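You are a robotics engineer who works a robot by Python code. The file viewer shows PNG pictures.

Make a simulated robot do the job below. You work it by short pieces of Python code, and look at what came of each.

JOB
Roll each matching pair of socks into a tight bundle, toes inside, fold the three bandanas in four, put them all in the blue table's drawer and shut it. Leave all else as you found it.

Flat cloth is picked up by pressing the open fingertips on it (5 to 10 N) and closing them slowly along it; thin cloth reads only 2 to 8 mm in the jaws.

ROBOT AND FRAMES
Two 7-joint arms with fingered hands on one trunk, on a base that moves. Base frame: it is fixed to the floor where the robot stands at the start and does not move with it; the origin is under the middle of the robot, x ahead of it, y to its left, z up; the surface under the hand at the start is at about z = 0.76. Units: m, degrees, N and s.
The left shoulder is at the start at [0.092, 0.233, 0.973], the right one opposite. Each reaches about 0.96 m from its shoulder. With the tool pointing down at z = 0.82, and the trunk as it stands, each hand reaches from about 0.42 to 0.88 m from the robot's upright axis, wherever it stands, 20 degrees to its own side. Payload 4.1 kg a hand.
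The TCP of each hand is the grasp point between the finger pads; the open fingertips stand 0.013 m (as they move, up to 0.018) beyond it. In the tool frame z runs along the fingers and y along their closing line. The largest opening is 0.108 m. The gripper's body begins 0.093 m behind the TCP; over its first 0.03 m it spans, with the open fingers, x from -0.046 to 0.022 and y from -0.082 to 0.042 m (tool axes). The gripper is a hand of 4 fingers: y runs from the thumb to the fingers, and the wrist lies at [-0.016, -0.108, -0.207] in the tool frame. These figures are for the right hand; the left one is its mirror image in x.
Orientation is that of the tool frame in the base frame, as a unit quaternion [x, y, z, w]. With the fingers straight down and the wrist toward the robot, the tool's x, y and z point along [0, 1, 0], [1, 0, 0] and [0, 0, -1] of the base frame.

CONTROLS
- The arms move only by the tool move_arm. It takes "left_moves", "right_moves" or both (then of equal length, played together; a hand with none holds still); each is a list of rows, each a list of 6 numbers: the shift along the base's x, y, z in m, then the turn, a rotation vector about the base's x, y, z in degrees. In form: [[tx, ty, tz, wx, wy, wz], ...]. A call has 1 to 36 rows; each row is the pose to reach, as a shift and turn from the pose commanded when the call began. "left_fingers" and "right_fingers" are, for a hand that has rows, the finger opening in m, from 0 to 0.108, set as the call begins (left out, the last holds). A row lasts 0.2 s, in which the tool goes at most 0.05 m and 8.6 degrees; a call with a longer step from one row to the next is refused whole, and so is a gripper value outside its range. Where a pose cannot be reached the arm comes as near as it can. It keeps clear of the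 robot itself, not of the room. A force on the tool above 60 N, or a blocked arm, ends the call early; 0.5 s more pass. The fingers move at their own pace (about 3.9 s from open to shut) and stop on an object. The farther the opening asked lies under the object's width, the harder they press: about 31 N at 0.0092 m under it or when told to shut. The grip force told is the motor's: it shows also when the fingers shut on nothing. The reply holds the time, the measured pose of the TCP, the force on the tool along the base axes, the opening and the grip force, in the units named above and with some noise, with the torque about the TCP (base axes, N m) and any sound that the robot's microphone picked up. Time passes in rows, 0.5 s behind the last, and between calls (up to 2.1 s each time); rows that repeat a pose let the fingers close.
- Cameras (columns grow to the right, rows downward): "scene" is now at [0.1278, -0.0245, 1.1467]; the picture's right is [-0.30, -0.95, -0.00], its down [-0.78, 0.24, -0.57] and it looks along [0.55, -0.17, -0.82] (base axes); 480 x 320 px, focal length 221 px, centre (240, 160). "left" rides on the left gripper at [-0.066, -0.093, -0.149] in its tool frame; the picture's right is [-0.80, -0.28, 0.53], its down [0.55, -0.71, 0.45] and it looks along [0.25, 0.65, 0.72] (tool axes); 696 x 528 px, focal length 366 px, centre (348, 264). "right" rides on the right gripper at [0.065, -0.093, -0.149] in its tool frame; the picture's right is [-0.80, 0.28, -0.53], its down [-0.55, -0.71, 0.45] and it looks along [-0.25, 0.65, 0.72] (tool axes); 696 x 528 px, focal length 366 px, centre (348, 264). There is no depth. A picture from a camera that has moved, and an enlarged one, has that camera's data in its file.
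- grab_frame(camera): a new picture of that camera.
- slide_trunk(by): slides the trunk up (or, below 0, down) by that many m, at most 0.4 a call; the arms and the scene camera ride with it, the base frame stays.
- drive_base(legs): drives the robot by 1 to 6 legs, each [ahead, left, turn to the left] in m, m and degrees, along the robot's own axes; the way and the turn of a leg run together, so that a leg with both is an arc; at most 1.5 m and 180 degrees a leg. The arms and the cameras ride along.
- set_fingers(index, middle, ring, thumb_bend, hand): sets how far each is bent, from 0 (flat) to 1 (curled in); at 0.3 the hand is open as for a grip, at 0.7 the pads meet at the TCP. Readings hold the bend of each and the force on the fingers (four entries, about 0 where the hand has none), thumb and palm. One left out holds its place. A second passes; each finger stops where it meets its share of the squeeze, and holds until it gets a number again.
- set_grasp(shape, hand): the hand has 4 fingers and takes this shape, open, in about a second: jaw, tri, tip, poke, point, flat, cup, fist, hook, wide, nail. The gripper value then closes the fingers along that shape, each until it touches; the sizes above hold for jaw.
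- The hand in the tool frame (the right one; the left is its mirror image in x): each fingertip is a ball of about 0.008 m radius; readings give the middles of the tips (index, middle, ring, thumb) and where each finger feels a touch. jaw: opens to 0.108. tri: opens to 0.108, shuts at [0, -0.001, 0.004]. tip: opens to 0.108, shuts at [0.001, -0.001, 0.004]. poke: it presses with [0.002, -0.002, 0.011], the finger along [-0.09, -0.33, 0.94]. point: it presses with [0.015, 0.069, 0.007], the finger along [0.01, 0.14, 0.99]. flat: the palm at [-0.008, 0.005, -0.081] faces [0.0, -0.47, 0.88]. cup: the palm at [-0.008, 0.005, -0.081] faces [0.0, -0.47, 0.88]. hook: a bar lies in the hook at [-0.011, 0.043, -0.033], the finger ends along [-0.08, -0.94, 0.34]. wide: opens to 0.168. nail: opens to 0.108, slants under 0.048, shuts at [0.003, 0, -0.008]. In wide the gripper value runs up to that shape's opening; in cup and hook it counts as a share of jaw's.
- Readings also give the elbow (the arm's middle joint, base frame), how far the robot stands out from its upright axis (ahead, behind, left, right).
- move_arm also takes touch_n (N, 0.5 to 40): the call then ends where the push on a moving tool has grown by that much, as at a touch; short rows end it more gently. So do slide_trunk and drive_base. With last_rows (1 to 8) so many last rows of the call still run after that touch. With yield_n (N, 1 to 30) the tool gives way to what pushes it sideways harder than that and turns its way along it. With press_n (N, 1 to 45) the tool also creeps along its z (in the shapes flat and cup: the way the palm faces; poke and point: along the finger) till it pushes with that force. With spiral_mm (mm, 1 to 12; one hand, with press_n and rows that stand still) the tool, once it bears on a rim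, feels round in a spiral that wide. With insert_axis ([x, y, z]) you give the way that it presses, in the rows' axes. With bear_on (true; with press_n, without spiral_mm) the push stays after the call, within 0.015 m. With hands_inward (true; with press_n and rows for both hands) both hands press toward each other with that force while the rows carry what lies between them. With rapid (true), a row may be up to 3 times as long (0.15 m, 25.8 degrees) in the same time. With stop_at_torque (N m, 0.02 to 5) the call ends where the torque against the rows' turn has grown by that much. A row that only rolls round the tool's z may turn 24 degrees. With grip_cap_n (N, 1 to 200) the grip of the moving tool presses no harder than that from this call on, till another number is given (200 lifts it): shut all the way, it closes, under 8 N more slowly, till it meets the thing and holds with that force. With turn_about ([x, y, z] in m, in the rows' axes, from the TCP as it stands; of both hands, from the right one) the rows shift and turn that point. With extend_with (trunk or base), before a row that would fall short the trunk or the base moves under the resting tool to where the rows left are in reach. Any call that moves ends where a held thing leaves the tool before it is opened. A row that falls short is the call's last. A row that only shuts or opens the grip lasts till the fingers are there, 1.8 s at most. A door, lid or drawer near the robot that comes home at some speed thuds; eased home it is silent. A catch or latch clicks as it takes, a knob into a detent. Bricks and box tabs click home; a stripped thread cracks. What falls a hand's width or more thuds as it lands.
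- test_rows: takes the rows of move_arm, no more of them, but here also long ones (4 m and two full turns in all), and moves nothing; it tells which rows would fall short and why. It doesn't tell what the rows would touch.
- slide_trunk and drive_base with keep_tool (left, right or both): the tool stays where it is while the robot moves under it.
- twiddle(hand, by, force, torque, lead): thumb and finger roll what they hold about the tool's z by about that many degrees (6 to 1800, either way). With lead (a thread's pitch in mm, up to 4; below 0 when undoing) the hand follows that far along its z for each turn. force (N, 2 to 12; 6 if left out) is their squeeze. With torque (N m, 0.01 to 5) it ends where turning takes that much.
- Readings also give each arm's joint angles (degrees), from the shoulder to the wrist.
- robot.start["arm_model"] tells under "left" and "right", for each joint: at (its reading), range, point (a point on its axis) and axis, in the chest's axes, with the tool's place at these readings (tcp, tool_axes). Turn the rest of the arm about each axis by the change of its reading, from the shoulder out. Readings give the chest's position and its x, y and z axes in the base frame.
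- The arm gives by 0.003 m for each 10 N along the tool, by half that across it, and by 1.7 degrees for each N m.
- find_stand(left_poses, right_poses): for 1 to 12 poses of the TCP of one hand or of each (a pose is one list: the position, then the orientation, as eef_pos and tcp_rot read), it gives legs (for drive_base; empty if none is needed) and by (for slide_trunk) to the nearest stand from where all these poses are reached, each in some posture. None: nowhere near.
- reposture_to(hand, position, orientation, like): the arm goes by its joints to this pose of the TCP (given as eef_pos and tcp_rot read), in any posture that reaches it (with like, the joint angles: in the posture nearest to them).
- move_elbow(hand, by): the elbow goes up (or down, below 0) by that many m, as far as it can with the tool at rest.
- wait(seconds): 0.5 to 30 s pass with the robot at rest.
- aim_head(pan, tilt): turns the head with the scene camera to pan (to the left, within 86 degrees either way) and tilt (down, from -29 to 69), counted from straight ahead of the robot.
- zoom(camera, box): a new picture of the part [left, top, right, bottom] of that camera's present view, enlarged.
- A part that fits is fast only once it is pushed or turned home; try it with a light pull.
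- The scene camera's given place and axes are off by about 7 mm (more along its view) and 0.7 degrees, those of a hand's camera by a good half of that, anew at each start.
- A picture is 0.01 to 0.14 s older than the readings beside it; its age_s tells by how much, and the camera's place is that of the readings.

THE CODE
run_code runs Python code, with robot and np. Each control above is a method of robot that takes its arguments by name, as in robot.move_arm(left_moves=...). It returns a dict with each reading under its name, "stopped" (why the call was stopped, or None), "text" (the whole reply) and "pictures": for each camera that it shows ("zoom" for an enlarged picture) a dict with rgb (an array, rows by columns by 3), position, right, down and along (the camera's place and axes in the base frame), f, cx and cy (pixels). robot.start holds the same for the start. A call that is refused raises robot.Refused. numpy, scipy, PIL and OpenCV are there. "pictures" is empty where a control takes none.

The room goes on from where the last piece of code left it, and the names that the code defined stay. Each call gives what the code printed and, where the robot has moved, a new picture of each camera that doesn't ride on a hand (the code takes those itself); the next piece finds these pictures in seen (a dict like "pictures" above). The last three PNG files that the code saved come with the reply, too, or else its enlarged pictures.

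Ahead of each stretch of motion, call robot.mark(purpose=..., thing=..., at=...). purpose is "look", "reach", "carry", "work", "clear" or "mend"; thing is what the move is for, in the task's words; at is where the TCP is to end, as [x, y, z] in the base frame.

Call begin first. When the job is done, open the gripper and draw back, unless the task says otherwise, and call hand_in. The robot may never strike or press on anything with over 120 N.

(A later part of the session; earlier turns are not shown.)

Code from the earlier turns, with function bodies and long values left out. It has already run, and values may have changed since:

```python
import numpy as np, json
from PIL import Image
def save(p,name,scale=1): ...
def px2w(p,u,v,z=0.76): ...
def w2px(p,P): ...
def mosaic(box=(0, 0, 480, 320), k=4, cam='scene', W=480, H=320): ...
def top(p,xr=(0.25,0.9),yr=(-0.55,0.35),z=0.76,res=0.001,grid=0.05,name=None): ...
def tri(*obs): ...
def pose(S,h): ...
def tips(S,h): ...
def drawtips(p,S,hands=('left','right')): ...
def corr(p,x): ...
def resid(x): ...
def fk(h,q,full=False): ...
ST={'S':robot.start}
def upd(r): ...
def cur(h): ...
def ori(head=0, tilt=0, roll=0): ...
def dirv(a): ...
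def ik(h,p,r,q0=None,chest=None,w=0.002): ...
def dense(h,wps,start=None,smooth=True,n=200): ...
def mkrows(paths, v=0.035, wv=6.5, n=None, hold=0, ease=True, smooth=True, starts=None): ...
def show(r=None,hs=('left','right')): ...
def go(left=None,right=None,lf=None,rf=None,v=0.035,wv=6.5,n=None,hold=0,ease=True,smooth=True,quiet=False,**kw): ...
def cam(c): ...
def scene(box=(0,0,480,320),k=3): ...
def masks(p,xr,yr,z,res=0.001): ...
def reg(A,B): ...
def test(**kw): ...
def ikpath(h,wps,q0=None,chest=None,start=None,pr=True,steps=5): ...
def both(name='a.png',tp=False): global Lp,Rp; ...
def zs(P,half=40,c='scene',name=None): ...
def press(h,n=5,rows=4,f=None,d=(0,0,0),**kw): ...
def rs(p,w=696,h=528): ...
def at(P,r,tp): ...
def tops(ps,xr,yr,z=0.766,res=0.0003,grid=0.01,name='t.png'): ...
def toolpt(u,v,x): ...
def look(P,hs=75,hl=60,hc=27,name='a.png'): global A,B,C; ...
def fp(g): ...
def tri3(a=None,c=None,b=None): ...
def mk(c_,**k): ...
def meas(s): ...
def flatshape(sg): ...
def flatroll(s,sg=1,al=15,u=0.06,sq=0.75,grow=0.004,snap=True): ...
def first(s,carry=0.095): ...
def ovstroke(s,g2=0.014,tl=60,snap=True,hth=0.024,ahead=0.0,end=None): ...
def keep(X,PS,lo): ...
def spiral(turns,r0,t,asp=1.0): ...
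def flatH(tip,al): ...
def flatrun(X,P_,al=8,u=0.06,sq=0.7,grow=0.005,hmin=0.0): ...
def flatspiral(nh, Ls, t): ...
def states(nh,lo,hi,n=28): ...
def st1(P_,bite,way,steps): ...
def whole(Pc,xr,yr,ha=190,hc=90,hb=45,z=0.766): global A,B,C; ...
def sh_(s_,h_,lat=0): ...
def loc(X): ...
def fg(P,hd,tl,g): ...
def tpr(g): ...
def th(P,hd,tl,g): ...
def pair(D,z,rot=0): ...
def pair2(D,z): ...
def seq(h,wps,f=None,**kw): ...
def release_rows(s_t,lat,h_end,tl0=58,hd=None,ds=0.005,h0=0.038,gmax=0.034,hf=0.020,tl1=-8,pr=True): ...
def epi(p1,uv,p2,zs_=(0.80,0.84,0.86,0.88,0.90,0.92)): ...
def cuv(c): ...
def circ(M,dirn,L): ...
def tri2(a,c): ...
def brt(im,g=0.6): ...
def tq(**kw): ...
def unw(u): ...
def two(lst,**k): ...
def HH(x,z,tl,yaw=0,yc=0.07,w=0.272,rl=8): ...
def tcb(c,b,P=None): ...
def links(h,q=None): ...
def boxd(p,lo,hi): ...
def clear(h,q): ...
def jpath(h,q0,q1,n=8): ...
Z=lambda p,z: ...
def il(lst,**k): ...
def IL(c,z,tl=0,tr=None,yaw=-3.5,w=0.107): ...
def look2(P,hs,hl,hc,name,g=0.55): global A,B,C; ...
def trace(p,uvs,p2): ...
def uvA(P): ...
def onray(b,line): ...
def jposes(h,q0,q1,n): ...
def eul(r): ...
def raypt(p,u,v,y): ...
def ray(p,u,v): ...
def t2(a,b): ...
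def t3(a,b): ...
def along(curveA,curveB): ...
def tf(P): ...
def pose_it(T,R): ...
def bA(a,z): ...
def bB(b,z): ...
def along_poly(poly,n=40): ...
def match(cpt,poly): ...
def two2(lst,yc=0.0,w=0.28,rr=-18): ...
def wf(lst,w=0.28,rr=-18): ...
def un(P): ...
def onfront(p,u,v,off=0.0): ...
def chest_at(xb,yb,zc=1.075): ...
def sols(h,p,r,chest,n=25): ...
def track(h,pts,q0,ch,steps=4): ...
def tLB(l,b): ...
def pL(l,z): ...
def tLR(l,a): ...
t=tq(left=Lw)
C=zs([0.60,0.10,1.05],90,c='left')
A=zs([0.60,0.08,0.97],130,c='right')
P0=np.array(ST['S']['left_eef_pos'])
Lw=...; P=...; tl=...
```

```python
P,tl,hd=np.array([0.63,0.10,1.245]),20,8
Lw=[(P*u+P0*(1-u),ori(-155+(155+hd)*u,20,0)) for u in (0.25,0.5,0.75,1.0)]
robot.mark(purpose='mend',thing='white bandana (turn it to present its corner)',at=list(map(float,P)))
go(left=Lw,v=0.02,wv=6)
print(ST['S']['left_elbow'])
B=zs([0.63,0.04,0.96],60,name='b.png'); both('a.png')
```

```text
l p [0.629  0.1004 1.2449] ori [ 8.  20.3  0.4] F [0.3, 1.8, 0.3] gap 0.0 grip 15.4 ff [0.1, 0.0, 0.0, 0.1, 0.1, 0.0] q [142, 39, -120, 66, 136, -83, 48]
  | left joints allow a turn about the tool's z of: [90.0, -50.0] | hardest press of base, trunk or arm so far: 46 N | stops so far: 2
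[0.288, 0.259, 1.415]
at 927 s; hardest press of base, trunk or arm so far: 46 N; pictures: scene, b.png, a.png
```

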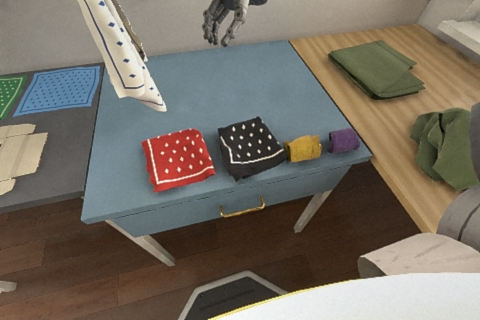

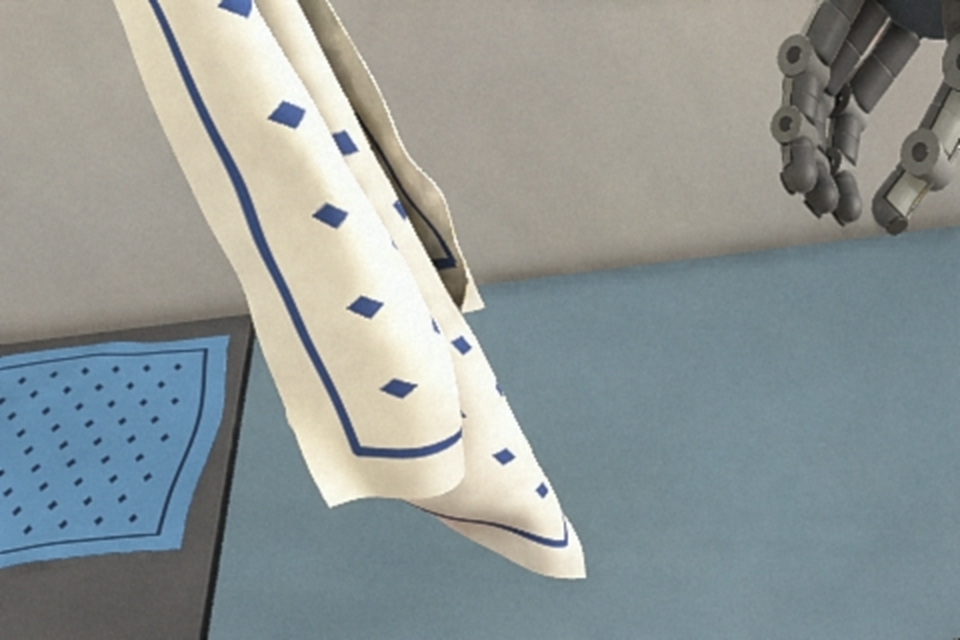

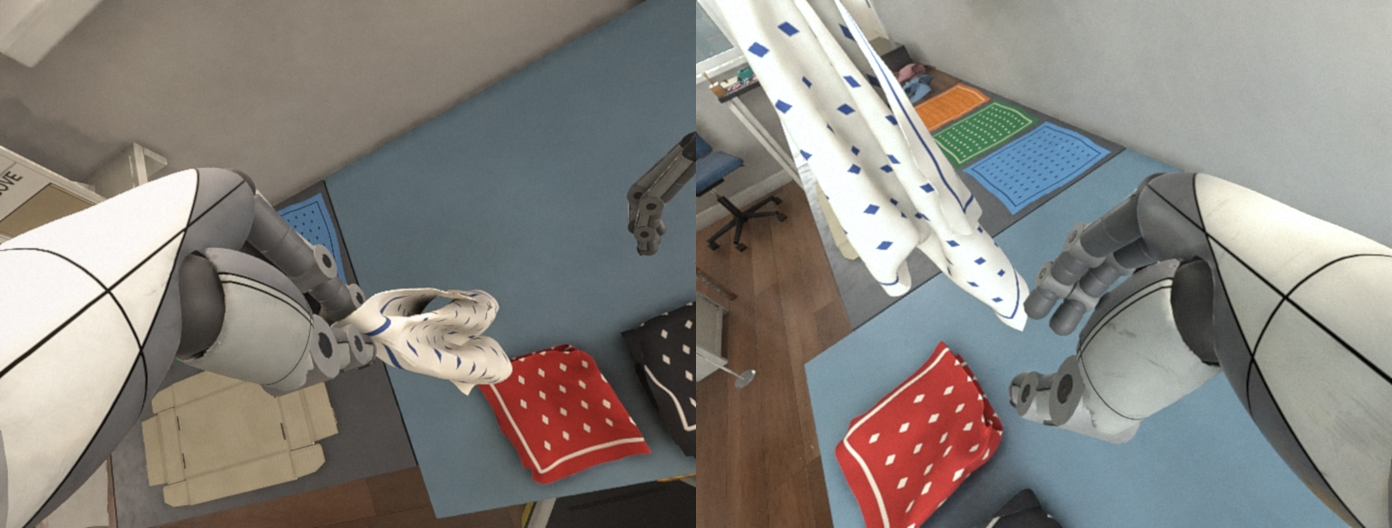

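```python
look2(np.array([0.65,0.035,0.96]),65,45,28,'a.png',0.9)
```

```text
at 927 s; hardest press of base, trunk or arm so far: 46 N; pictures: a.png
```

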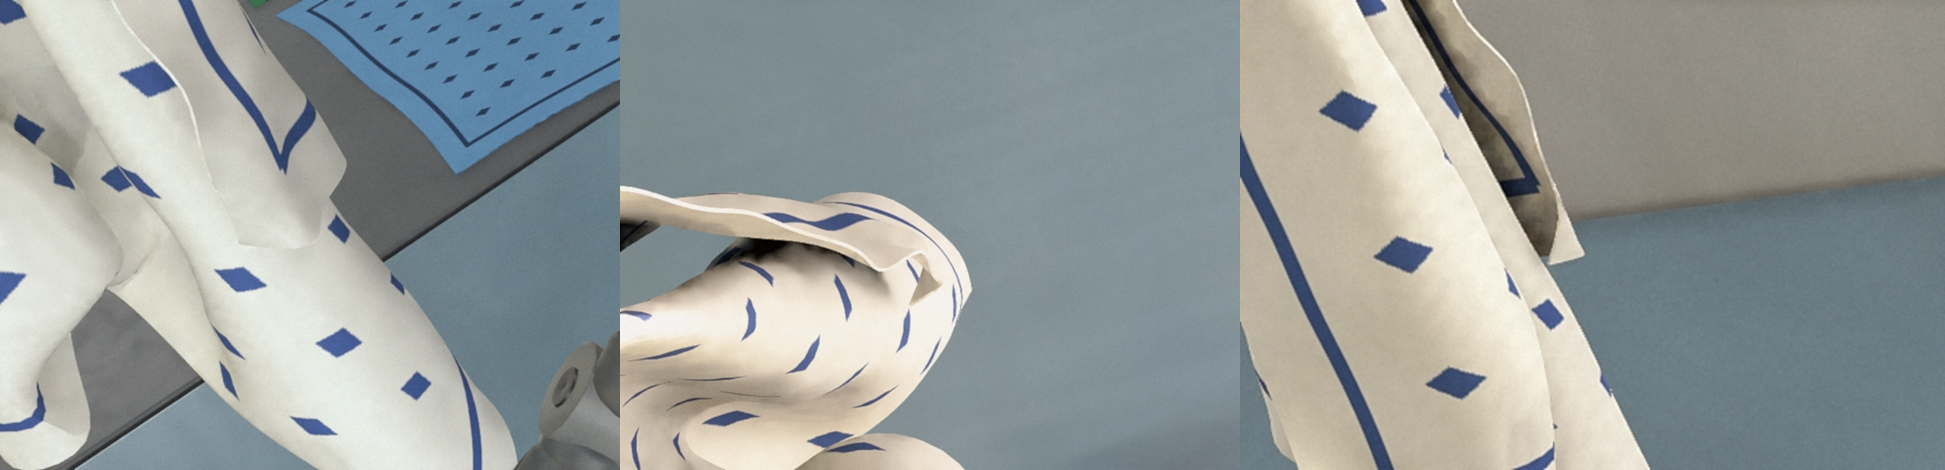

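```python
for nm,k in [('bc',dict(a=(283,172),b=(1538,192))),('tip',dict(a=(240,244),c=(911,303),b=(1550,264))),('tip2',dict(a=(312,246),c=(941,288),b=(1584,256))),('e1',dict(a=(185,95),c=(878,268),b=(1517,75))),('e2',dict(a=(213,185),c=(920,254),b=(1558,195))),('e0',dict(a=(125,0),b=(1455,0))),('pd1',dict(a=(148,78),b=(1452,102))),('pd1c',dict(a=(148,78),c=(843,297))),('pd2',dict(a=(240,280),b=(1548,313))),('pd2c',dict(a=(240,280),c=(907,330))),('pd3',dict(a=(141,183),c=(804,355))),('near',dict(a=(8,290),b=(1403,254))),('bd',dict(a=(312,110),c=(850,215)))]:
    print(nm,tri3(**k))
```

```text
bc (array([0.654 , 0.0457, 0.9724]), [0.0001, 0.0001])
tip (array([0.6367, 0.0462, 0.9613]), [0.001, 0.0017, 0.001])
tip2 (array([0.6443, 0.0376, 0.9564]), [0.0053, 0.0055, 0.0013])
e1 (array([0.643 , 0.0424, 1.0077]), [0.0017, 0.0038, 0.0036])
e2 (array([0.6403, 0.0396, 0.9811]), [0.0045, 0.005, 0.0029])
e0 (array([0.6419, 0.0472, 1.0297]), [0.0002, 0.0002])
pd1 (array([0.639 , 0.0566, 1.0068]), [0.0002, 0.0002])
pd1c (array([0.6397, 0.0549, 1.0079]), [0.0009, 0.0009])
pd2 (array([0.6318, 0.0516, 0.9491]), [0.0004, 0.0004])
pd2c (array([0.6324, 0.0489, 0.9506]), [0.0011, 0.0011])
pd3 (array([0.6305, 0.0696, 0.9774]), [0.0046, 0.0046])
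near (array([0.5886, 0.0687, 0.9854]), [0.0111, 0.0111])
bd (array([0.663 , 0.0467, 0.982 ]), [0.0049, 0.0049])
at 927 s; hardest press of base, trunk or arm so far: 46 N; pictures: none, as the robot has not moved
```

```python
A=zs([0.64,0.06,1.06],130,c='right'); C=zs([0.64,0.06,1.08],75,c='left')
Image.fromarray(np.hstack([brt(rs(A,930,705),1),brt(rs(C,930,705),1)])).save('a.png')
print(A['position'],C['position'])
```

```text
[ 0.5934 -0.2328  1.158 ] [0.6042 0.0304 1.4152]
at 927 s; hardest press of base, trunk or arm so far: 46 N; pictures: a.png
```

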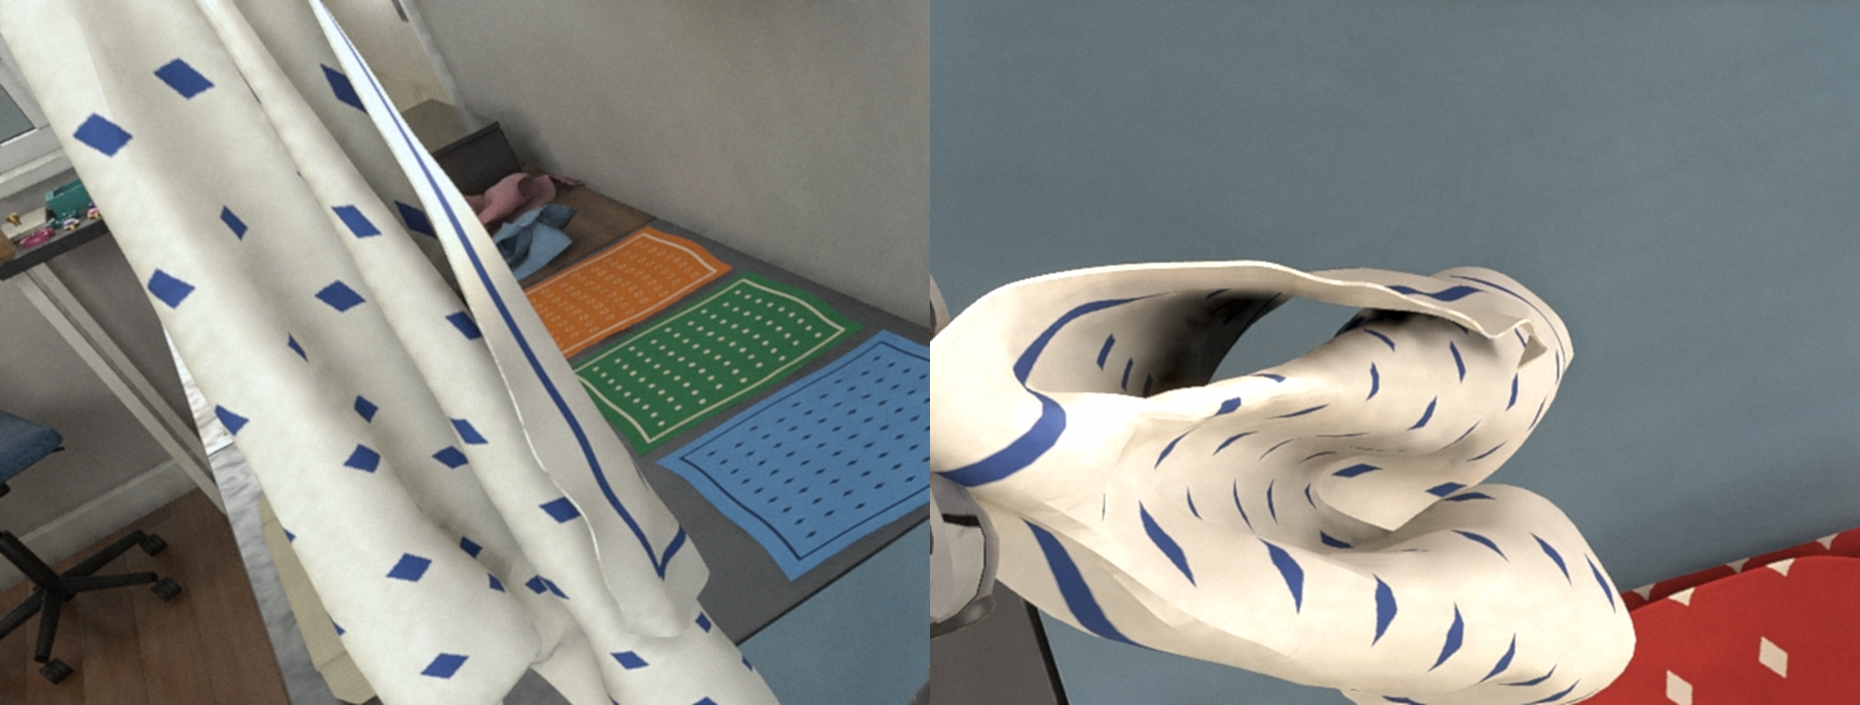

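```python
def tAC(a,c): return tri((A,a[0]*696/930,a[1]*528/705),(C,(c[0]-930)*696/930,c[1]*528/705))
def matchA(c,poly):
    best=None
    for a in along_poly(poly,15):
        o=tAC(a,c)
        if best is None or o[1][0]<best[0][1][0]: best=(o,a)
    return best
def matchC(a,poly):
    best=None
    for c in along_poly(poly,15):
        o=tAC(a,c)
        if best is None or o[1][0]<best[0][1][0]: best=(o,c)
    return best
eC=[(1000,290),(1130,266),(1265,263),(1310,278),(1400,298),(1460,315),(1495,338),(1527,322)]
for a in [(312,0),(345,70),(400,160),(437,230),(455,275),(490,350),(520,425),(545,470),(585,520),(605,580)]:
    o,c=matchC(a,eC); print(a,c.round(),o)
for a in [(355,221),(463,325),(467,432),(560,510),(340,296),(184,77)]:
    rs_=sorted([(tAC(a,c)[1][0],c,tAC(a,c)[0]) for c in [(1230,405),(1272,377),(1382,340),(1375,380),(1457,362),(1422,411),(1309,412),(1235,443),(1170,450),(1520,395)]],key=lambda t:t[0])[:2]
    print(a,rs_)
```

```text
(312, 0) [1292.  272.] (array([0.6515, 0.064 , 1.1381]), [0.0, 0.0])
(345, 70) [1334.  283.] (array([0.6493, 0.0601, 1.125 ]), [0.0, 0.0])
(400, 160) [1358.  289.] (array([0.6499, 0.0588, 1.1051]), [0.0, 0.0])
(437, 230) [1388.  295.] (array([0.6488, 0.056 , 1.089 ]), [0.0001, 0.0001])
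(455, 275) [1420.  304.] (array([0.6464, 0.0521, 1.0792]), [0.0001, 0.0001])
(490, 350) [1462.  317.] (array([0.6434, 0.0471, 1.0609]), [0.0, 0.0])
(520, 425) [1506.  333.] (array([0.6391, 0.0418, 1.0419]), [0.0, 0.0])
(545, 470) [1495.  338.] (array([0.6398, 0.0448, 1.0259]), [0.0006, 0.0006])
(585, 520) [1495.  338.] (array([0.6422, 0.0455, 1.0055]), [0.0002, 0.0002])
(605, 580) [1495.  338.] (array([0.6412, 0.0466, 0.9837]), [0.0032, 0.0032])
(355, 221) [(0.0002, (1170, 450), array([0.6388, 0.1047, 1.0886])), (0.0003, (1309, 412), array([0.6349, 0.077 , 1.0943]))]
(463, 325) [(0.0001, (1272, 377), array([0.6473, 0.0864, 1.057 ])), (0.0008, (1382, 340), array([0.644 , 0.0627, 1.0646]))]
(467, 432) [(0.0001, (1520, 395), array([0.6264, 0.0445, 1.0465])), (0.0013, (1422, 411), array([0.63  , 0.0639, 1.0387]))]
(560, 510) [(0.0001, (1309, 412), array([0.6446, 0.0925, 0.988 ])), (0.0003, (1170, 450), array([0.651 , 0.1325, 0.9671]))]
(340, 296) [(0.0028, (1520, 395), array([0.6211, 0.043 , 1.0894])), (0.0041, (1422, 411), array([0.6239, 0.0599, 1.0853]))]
(184, 77) [(0.0022, (1520, 395), array([0.6188, 0.0412, 1.1368])), (0.0032, (1422, 411), array([0.6211, 0.0554, 1.1357]))]
at 927 s; hardest press of base, trunk or arm so far: 46 N; pictures: none, as the robot has not moved
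```

```python
th=np.array([-0.001,-0.018,0.003])   # thumb tip at gap 0.02
def pose_th(T,R): return (np.array(T)-R.apply(th),R)
for hd,rl in ((-15,70),(-8,70),(-20,62)):
    R=ori(hd,5,rl)
    w=[(np.array([0.615,-0.09,1.05]),ori(15,6,60)),pose_th([0.625,0.02,1.11],R),pose_th([0.648,0.078,1.105],R),pose_th([0.65,0.055,0.975],R)]
    print(hd,rl,tq(right=w).split('right fingertips')[0][:300]); ikpath('right',w)
```

```text
-15 70 every row is in reach

r [ 0.615 -0.09   1.05 ] [15.  6. 60.] [ 131   53 -145   90 -133  -38  -30] err 0.000 0.0 elb [ 0.31 -0.37  1.36]
r [0.6418 0.0129 1.1104] [-15.   5.  70.] [ 113   61  -97  106 -132   25  -24] err 0.000 0.0 elb [ 0.34 -0.43  1.28]
r [0.6648 0.0709 1.1054] [-15.   5.  70.] [ 112   52  -95   99 -133   27  -22] err 0.000 0.0 elb [ 0.37 -0.38  1.28]
r [0.6668 0.0479 0.9754] [-15.   5.  70.] [  92   51  -87  104 -155   32  -15] err 0.000 0.0 elb [ 0.4  -0.41  1.17]
-8 70 every row is in reach

r [ 0.615 -0.09   1.05 ] [15.  6. 60.] [ 131   53 -145   90 -133  -38  -30] err 0.000 0.0 elb [ 0.31 -0.37  1.36]
r [0.6426 0.015  1.1104] [-8.  5. 70.] [ 116   61 -104  101 -121   10  -36] err 0.000 0.0 elb [ 0.33 -0.42  1.3 ]
r [0.6656 0.073  1.1054] [-8.  5. 70.] [ 113   52 -100   94 -122   14  -34] err 0.000 0.0 elb [ 0.37 -0.38  1.28]
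r [0.6676 0.05   0.9754] [-8.  5. 70.] [  90   52  -85   99 -145   20  -30] err 0.000 0.0 elb [ 0.4  -0.42  1.16]
-20 62 every row is in reach

r [ 0.615 -0.09   1.05 ] [15.  6. 60.] [ 131   53 -145   90 -133  -38  -30] err 0.000 0.0 elb [ 0.31 -0.37  1.36]
r [0.6413 0.0118 1.1107] [-20.   5.  62.] [ 129   55 -115  105 -124   24  -21] err 0.000 0.0 elb [ 0.31 -0.38  1.36]
r [0.6643 0.0698 1.1057] [-20.   5.  62.] [ 128   46 -113   97 -122   25  -20] err 0.000 0.0 elb [ 0.34 -0.32  1.35]
r [0.6663 0.0468 0.9757] [-20.   5.  62.] [ 108   47 -103  104 -149   35   -8] err 0.000 0.0 elb [ 0.39 -0.36  1.25]
at 927 s; hardest press of base, trunk or arm so far: 46 N; pictures: scene
```

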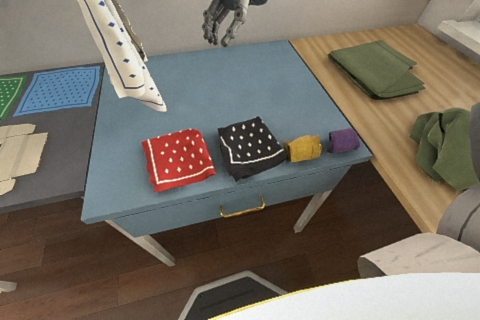

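```python
R=ori(-14,5,70)
w=[(np.array([0.62,-0.09,1.05]),ori(15,6,60)),pose_th([0.622,-0.005,1.115],R),pose_th([0.632,0.04,1.112],R)]
robot.mark(purpose='mend',thing='white bandana (its second corner)',at=list(map(float,w[-1][0])))
go(right=w,rf=0.022,v=0.02,wv=6)
p,r=cur('right')
A=zs(p+r.apply([0,0,0.03]),110,c='right'); C=zs([0.64,0.055,1.10],85,c='left')
Image.fromarray(np.hstack([brt(rs(A,930,705),0.9),brt(rs(C,930,705),1)])).save('a.png'); print(tips(ST['S'],'right'))
```

```text
r p [0.6489 0.0336 1.1121] ori [-13.8   5.3  69.7] F [-1.9, 1.8, 2.1] gap 0.0209 grip 0.0 ff [0.1, 0.0, 0.0, 0.0, 0.1, 0.1] q [113, 59, -96, 103, -128, 24, -28]
  | right joints allow a turn about the tool's z of: [280.0, -190.0] | hardest press of base, trunk or arm so far: 46 N | stops so far: 2
[[0.6692 0.0367 1.1177]
 [0.666  0.0298 1.0991]
 [0.6632 0.0203 1.0846]
 [0.6299 0.0405 1.1118]]
at 931 s; hardest press of base, trunk or arm so far: 46 N; pictures: scene, a.png
```

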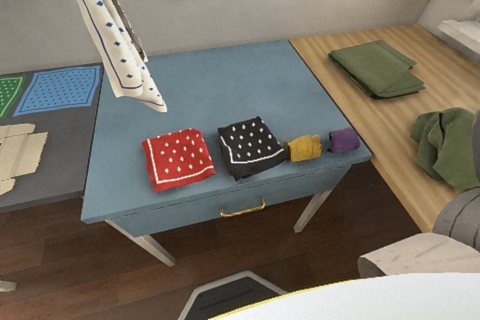

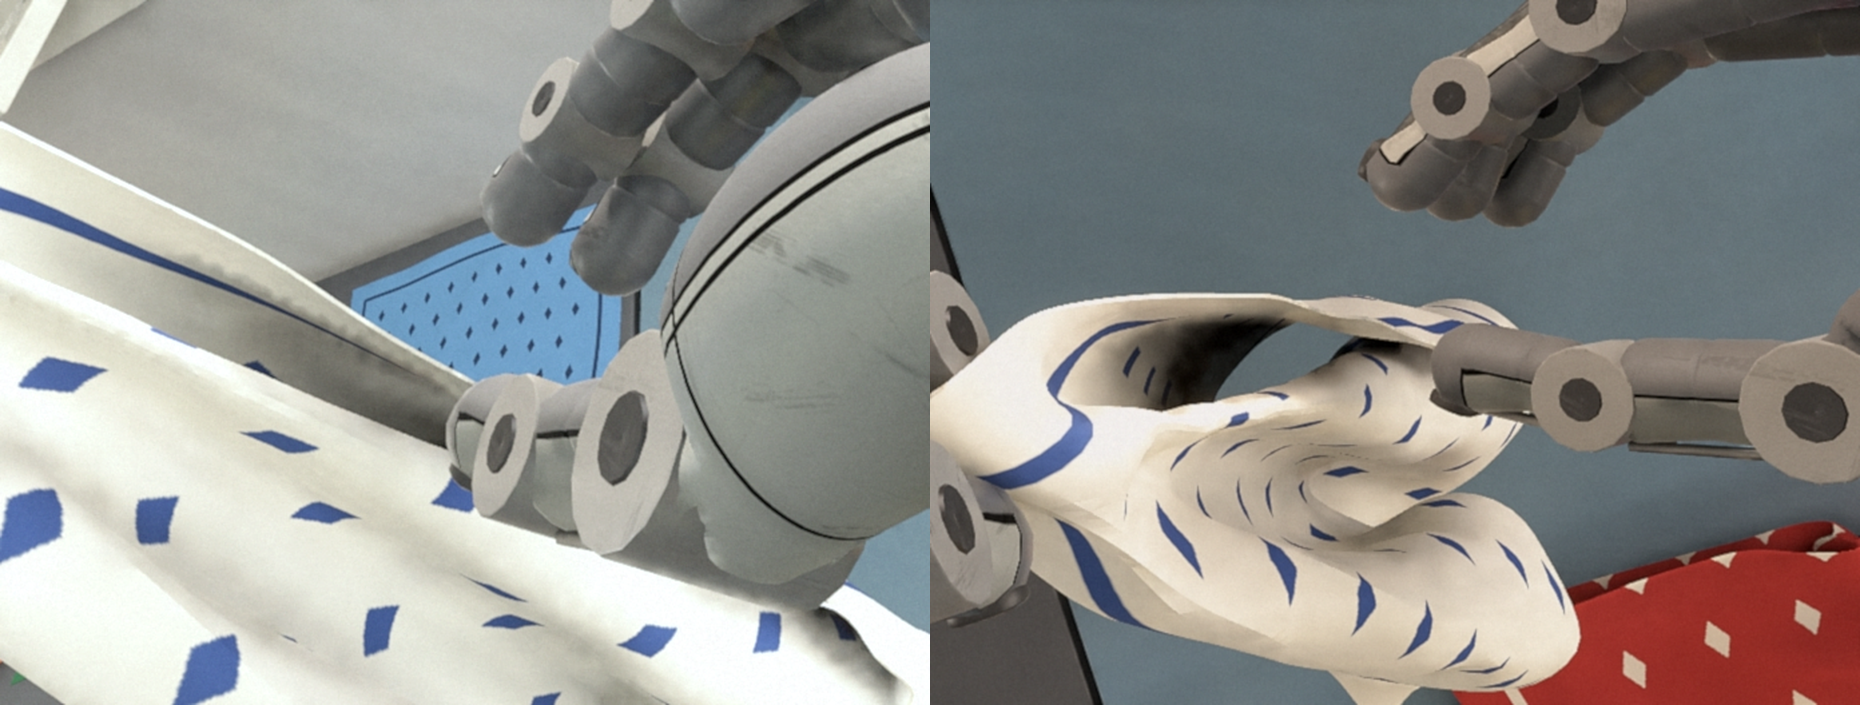

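```python
w=[pose_th([0.637,0.057,1.12],R),pose_th([0.6465,0.085,1.122],R)]
go(right=w,v=0.008)
p,r=cur('right')
A=zs(p+r.apply([0,0,0.01]),110,c='right'); C=zs([0.645,0.065,1.10],85,c='left')
Image.fromarray(np.hstack([brt(rs(A,930,705),0.9),brt(rs(C,930,705),1)])).save('a.png'); print(tips(ST['S'],'right'))
B=zs([0.65,0.04,0.98],34,name='b.png')
```

```text
r p [0.6639 0.078  1.1232] ori [-14.3   5.   69.8] F [-3.1, 1.2, -0.7] gap 0.0209 grip 0.1 ff [0.0, 0.0, 0.0, 0.0, 0.0, 0.0] q [114, 52, -95, 98, -127, 26, -27]
  | right joints allow a turn about the tool's z of: [360.0, -190.0] | hardest press of base, trunk or arm so far: 46 N | stops so far: 2
[[0.6842 0.0809 1.1289]
 [0.681  0.0741 1.1103]
 [0.6782 0.0646 1.0958]
 [0.645  0.0851 1.1229]]
at 934 s; hardest press of base, trunk or arm so far: 46 N; pictures: scene, a.png, b.png
```

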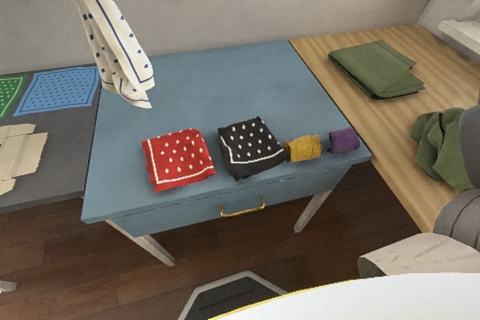

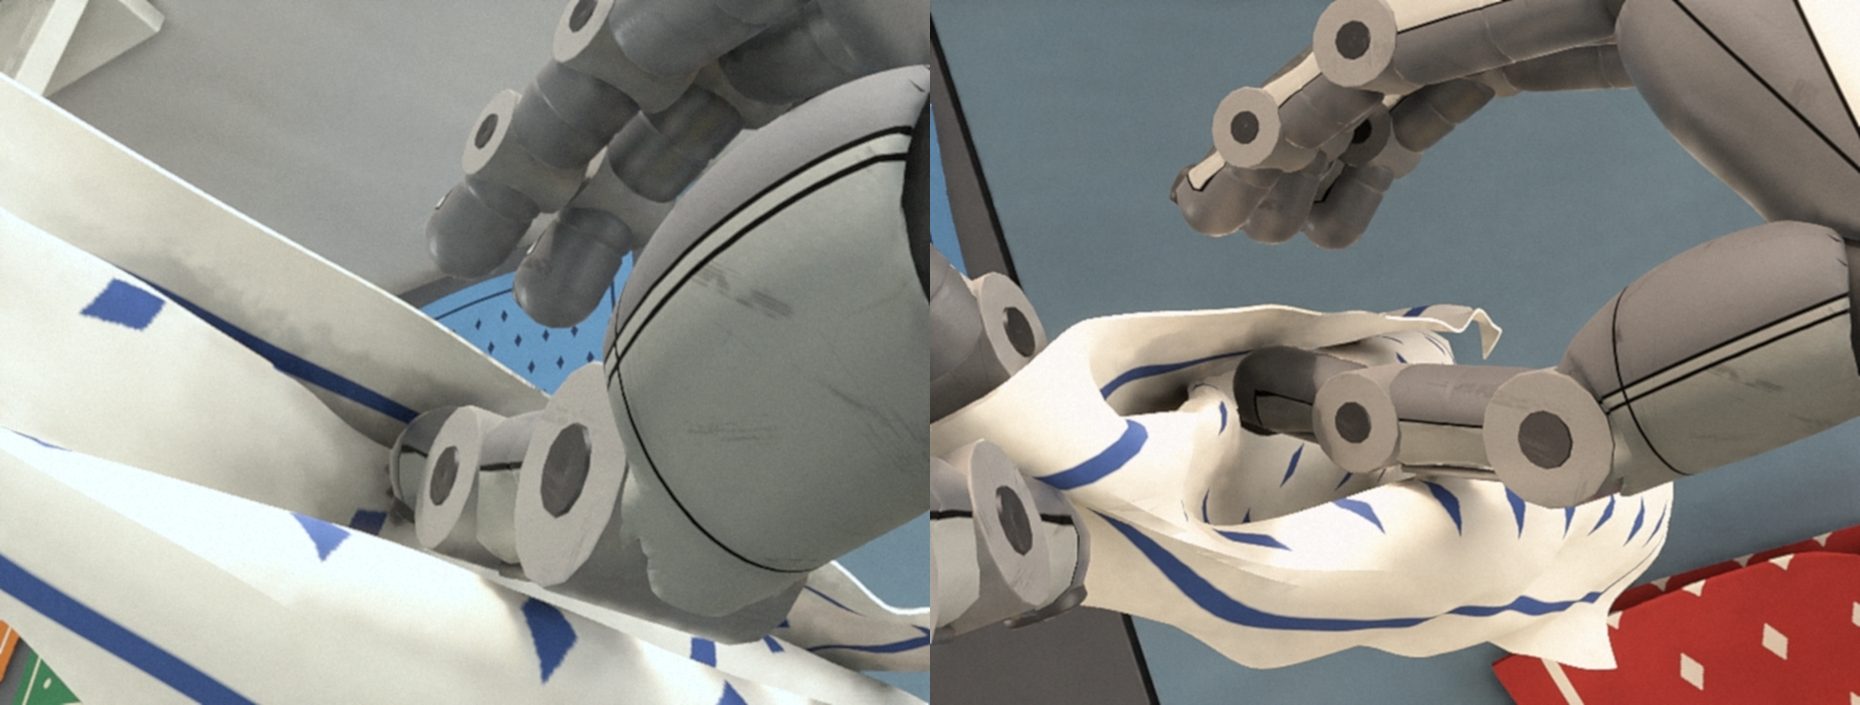

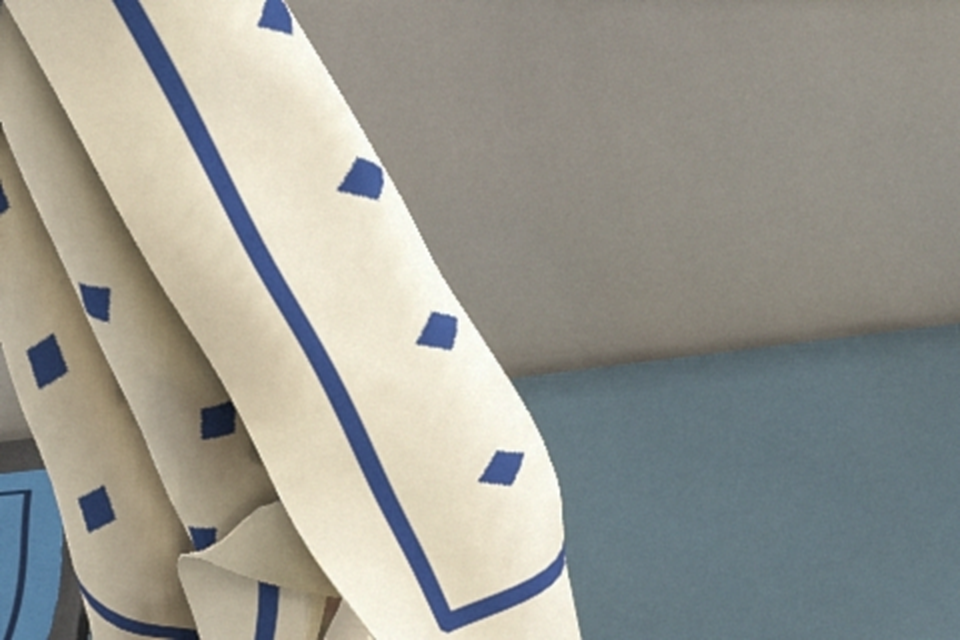

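```python
A=zs([0.65,0.055,0.99],75,c='right'); C=zs([0.65,0.055,0.99],40,c='left')
Image.fromarray(np.hstack([brt(rs(A,930,705),0.9),brt(rs(C,930,705),1)])).save('a.png')
```

```text
at 934 s; hardest press of base, trunk or arm so far: 46 N; pictures: a.png
```

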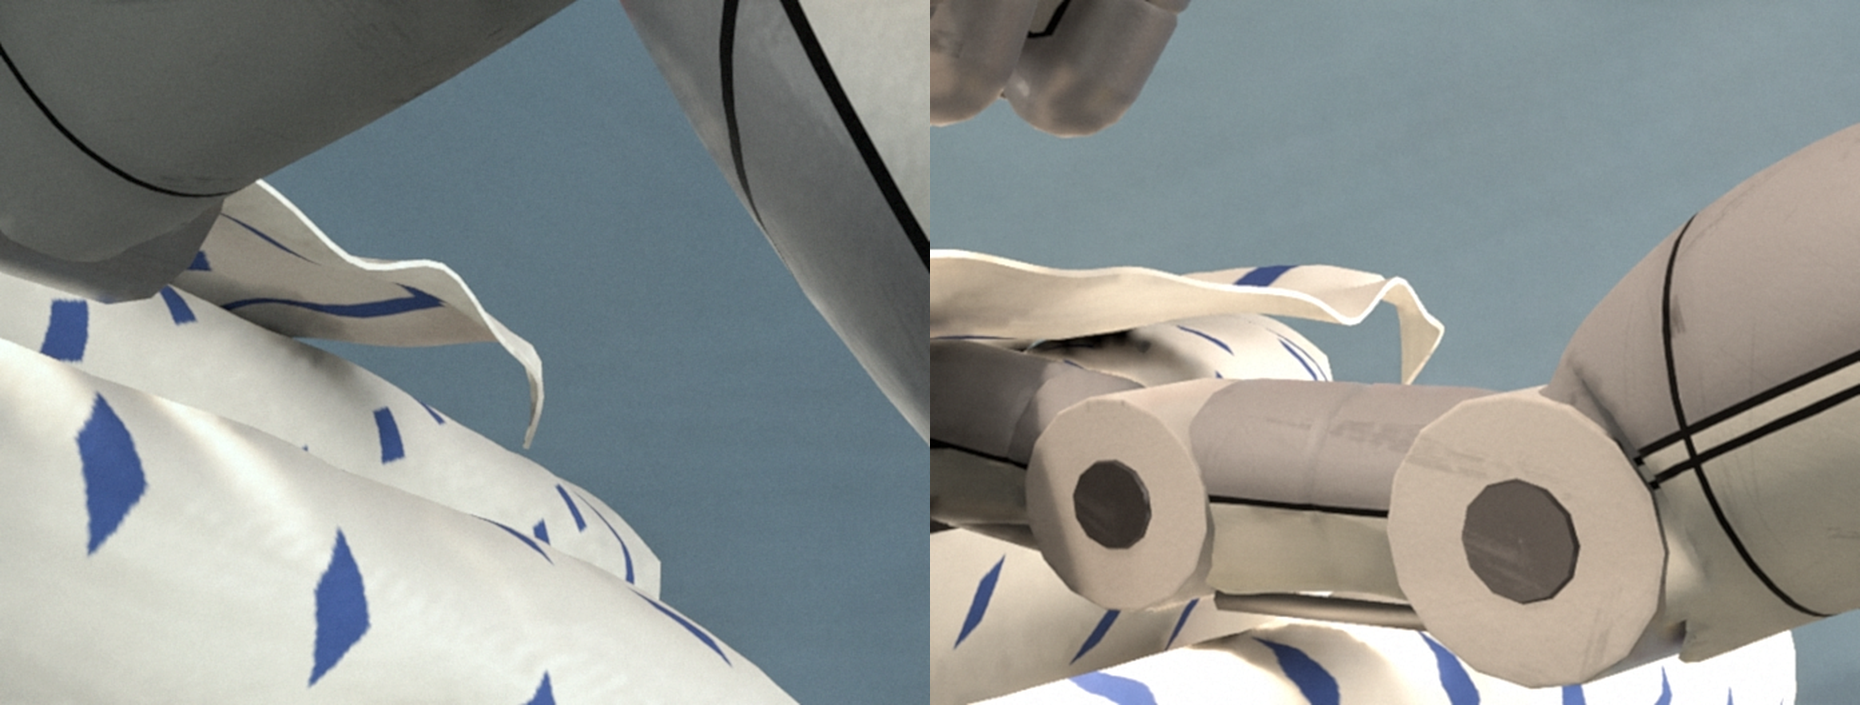

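```python
for nm,a,c in [('tip',(527,447),(1410,383)),('knee',(540,365),(1442,327)),('e2',(435,264),(1395,280)),('e1',(358,265),(1352,321)),('e0',(258,181),(1240,285)),('pl',(388,435),(1205,338))]:
    print(nm,tAC(a,c))
print('bc',px2w(A,445*696/930,302*528/705,0.972),'bb',px2w(A,300*696/930,303*528/705,0.975))
```

```text
tip (array([0.6482, 0.0576, 0.9582]), [0.0011, 0.0011])
knee (array([0.6523, 0.0493, 0.9745]), [0.0001, 0.0001])
e2 (array([0.6557, 0.0509, 1.0067]), [0.0006, 0.0006])
e1 (array([0.6515, 0.0565, 1.0214]), [0.0006, 0.0006])
e0 (array([0.6596, 0.0646, 1.0318]), [0.0004, 0.0004])
pl (array([0.6655, 0.0849, 0.93  ]), [0.0046, 0.0046])
bc [0.6642 0.0611 0.972 ] bb [0.6674 0.0825 0.975 ]
at 934 s; hardest press of base, trunk or arm so far: 46 N; pictures: none, as the robot has not moved
```

```python
w=[pose_th([0.649,0.083,1.08],R),pose_th([0.654,0.078,1.025],R)]
go(right=w,v=0.012)
p,r=cur('right')
look2(p+r.apply([-0.02,0,0.01]),110,55,32,'a.png',0.9); print(tips(ST['S'],'right'))
```

```text
r p [0.6705 0.0719 1.0249] ori [-14.2   5.   70.3] F [-2.5, 3.4, 1.6] gap 0.0209 grip 0.0 ff [0.0, 0.0, 0.0, 0.0, 0.0, 0.0] q [98, 50, -87, 102, -146, 31, -20]
  | right joints allow a turn about the tool's z of: [360.0, -180.0] | hardest press of base, trunk or arm so far: 46 N | stops so far: 2
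[[0.6908 0.0748 1.0307]
 [0.6876 0.0681 1.012 ]
 [0.6849 0.0587 0.9974]
 [0.6516 0.079  1.0246]]
at 937 s; hardest press of base, trunk or arm so far: 46 N; pictures: scene, a.png
```

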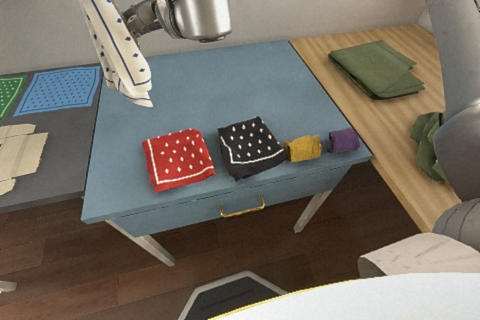

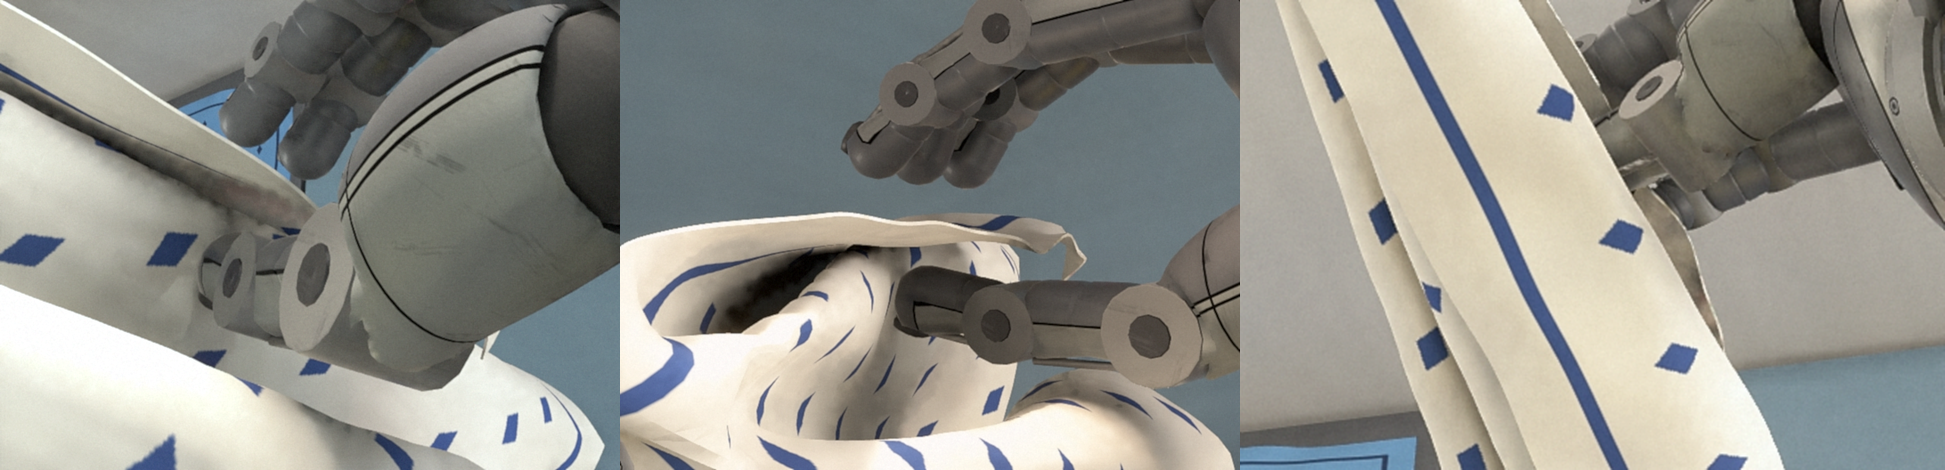

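```python
w=[pose_th([0.654,0.067,0.981],R)]
go(right=w,v=0.01)
p,r=cur('right')
look2(p+r.apply([-0.005,0,0.0]),90,42,26,'a.png',0.9); print(tips(ST['S'],'right'))
```

```text
r p [0.6717 0.0598 0.9815] ori [-13.7   5.   70.2] F [-2.1, 3.1, 1.0] gap 0.0209 grip 0.1 ff [0.0, 0.1, 0.0, 0.0, 0.0, 0.1] q [93, 50, -86, 103, -153, 31, -18]
  | right joints allow a turn about the tool's z of: [360.0, -180.0] | hardest press of base, trunk or arm so far: 46 N | stops so far: 2
[[0.692  0.0628 0.9873]
 [0.6889 0.0561 0.9686]
 [0.6862 0.0467 0.954 ]
 [0.6527 0.0667 0.9812]]
at 939 s; hardest press of base, trunk or arm so far: 46 N; pictures: scene, a.png
```

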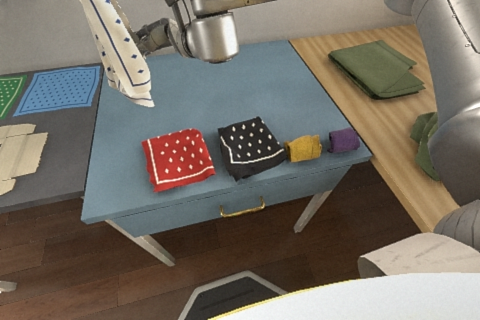

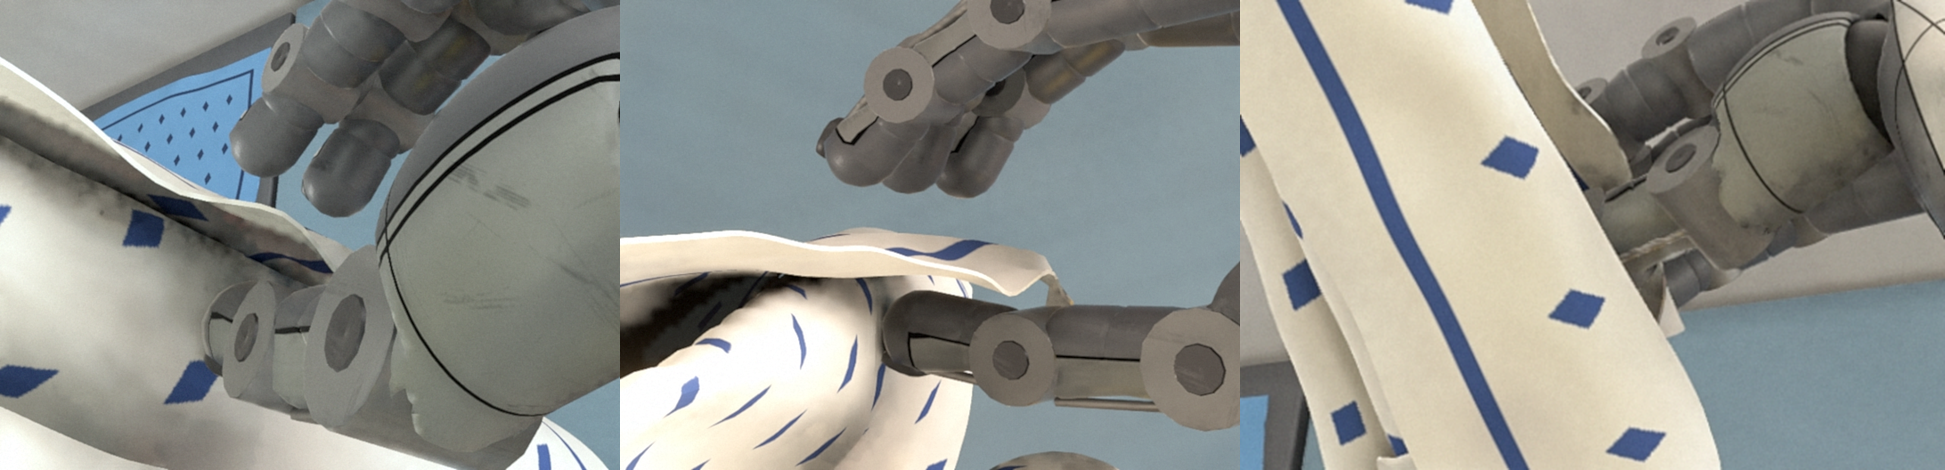

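```python
T=p+r.apply([-0.002,-0.005,-0.007])+np.array([0,0,-0.003])
go(right=[(T,r)],rf=0.0,n=3,hold=4,grip_cap_n=15)
print(ST['S']['right_fingertips'])
p,r=cur('right')
look2(p+r.apply([-0.005,0,0.0]),90,42,26,'a.png',0.9)
```

```text
r p [0.6644 0.0534 0.9794] ori [-13.7   5.   70.2] F [-1.3, 3.3, 1.0] gap 0.0 grip 14.9 ff [0.1, 0.1, 0.1, 0.1, 0.0, 0.0] q [90, 51, -83, 104, -152, 32, -21]
  | right joints allow a turn about the tool's z of: [360.0, -170.0] | hardest press of base, trunk or arm so far: 46 N | stops so far: 2
[[0.0081, 0.0038, 0.0056], [-0.0102, 0.0032, 0.0043], [-0.0277, 0.0011, -0.0005], [0.0012, -0.0077, 0.0051]]
at 942 s; hardest press of base, trunk or arm so far: 46 N; pictures: scene, a.png
```

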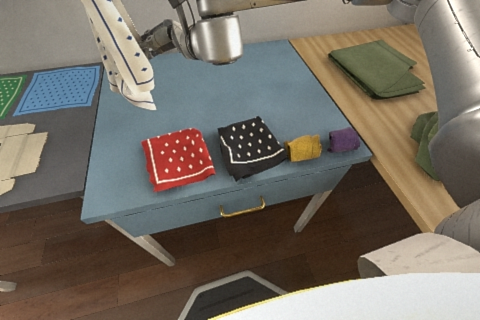

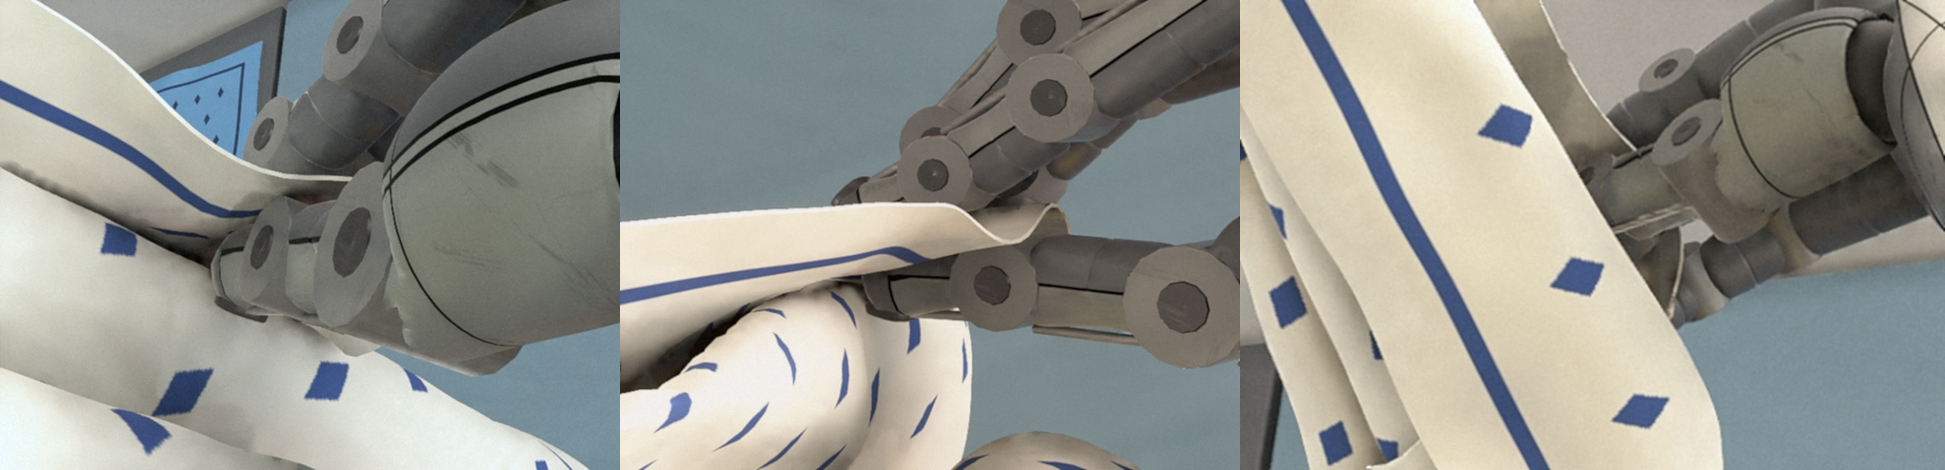

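```python
Lw=[(np.array([0.63,0.11,1.23]),ori(6,12,3)),(np.array([0.625,0.125,1.205]),ori(3,4,8)),(np.array([0.62,0.135,1.155]),ori(0,-3,14)),(np.array([0.62,0.138,1.095]),ori(0,-5,18))]
Rw=[(np.array([0.655,0.0,1.01]),ori(-12,3,58)),(np.array([0.64,-0.065,1.07]),ori(-8,0,38)),(np.array([0.625,-0.11,1.10]),ori(-3,-4,16)),(np.array([0.62,-0.138,1.095]),ori(0,-5,-4))]
t=tq(left=Lw,right=Rw); print(t[:300]); ikpath('left',Lw); ikpath('right',Rw)
if t.startswith('every'):
    robot.mark(purpose='mend',thing='white bandana (spread it)',at=[0.62,-0.138,1.095])
    go(left=Lw,right=Rw,v=0.022,wv=6)
    S=ST['S']; print(S['left_elbow'],S['right_elbow'],S['left_fingertips'],S['right_fingertips'])
    both('a.png'); B=zs([0.62,0,0.97],80,name='b.png')
```

```text
every row is in reach
left fingertips at the last pose, as now bent (base frame): [[0.627, 0.131, 1.088], [0.622, 0.149, 1.095], [0.621, 0.164, 1.104], [0.616, 0.137, 1.09]]
right fingertips at the last pose, as now bent (base frame): [[0.628, -0.135, 1.091], [0.621, -0.147, 1.093], [0.621, -0.165, 
l [0.63 0.11 1.23] [ 6. 12.  3.] [ 146   42 -123   78  130  -72   51] err 0.000 0.0 elb [0.27 0.27 1.43]
l [0.625 0.125 1.205] [3. 4. 8.] [ 151   45 -129   93  120  -60   57] err 0.000 0.0 elb [0.24 0.29 1.44]
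l [0.62  0.135 1.155] [-0. -3. 14.] [ 154   44 -137  108  104  -49   70] err 0.000 0.0 elb [0.23 0.28 1.45]
l [0.62  0.138 1.095] [-0. -5. 18.] [ 152   40 -142  115   90  -44   84] err 0.000 0.0 elb [0.24 0.26 1.45]
r [0.655 0.    1.01 ] [-12.   3.  58.] [ 110   57 -104  102 -130   21  -36] err 0.000 0.0 elb [ 0.36 -0.41  1.27]
r [ 0.64  -0.065  1.07 ] [-8.  0. 38.] [ 124   63 -117   98  -77   25 -100] err 0.000 0.0 elb [ 0.31 -0.43  1.32]
r [ 0.625 -0.11   1.1  ] [-3. -4. 16.] [ 132   63 -118   96  -77   42 -116] err 0.000 0.0 elb [ 0.28 -0.42  1.36]
r [ 0.62  -0.138  1.095] [-0. -5. -4.] [ 137   57 -122   95  -82   53 -121] err 0.000 0.0 elb [ 0.28 -0.38  1.38]
l p [0.6208 0.1379 1.0956] ori [-0.2 -5.  17.9] F [-0.2, 0.5, 1.6] gap 0.0 grip 14.9 ff [0.0, 0.0, 0.0, 0.0, 0.1, 0.0] q [140, 51, -124, 117, 82, -62, 83]
r p [ 0.6205 -0.1382  1.0949] ori [ 0.2 -4.7 -4.2] F [-0.1, 2.5, 1.2] gap 0.0 grip 15.1 ff [0.0, 0.0, 0.0, 0.0, 0.0, 0.1] q [106, 61, -73, 96, -103, 82, -122]
  | left joints allow a turn about the tool's z of: [150.0, -50.0] | right joints allow a turn about the tool's z of: [140.0, -40.0] | hardest press of base, trunk or arm so far: 46 N | stops so far: 2
[0.28, 0.34, 1.402] [0.346, -0.436, 1.2589] [[-0.0094, 0.0062, 0.0053], [0.0102, 0.0016, 0.0044], [0.028, 0.0008, 0.0007], [-0.0021, -0.0048, 0.0031]] [[0.0018, 0.0055, 0.005], [-0.0105, 0.0008, 0.0023], [-0.0278, -0.0003, 0.0002], [0.0012, -0.0077, 0.0051]]
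at 950 s; hardest press of base, trunk or arm so far: 46 N; pictures: scene, a.png, b.png
```

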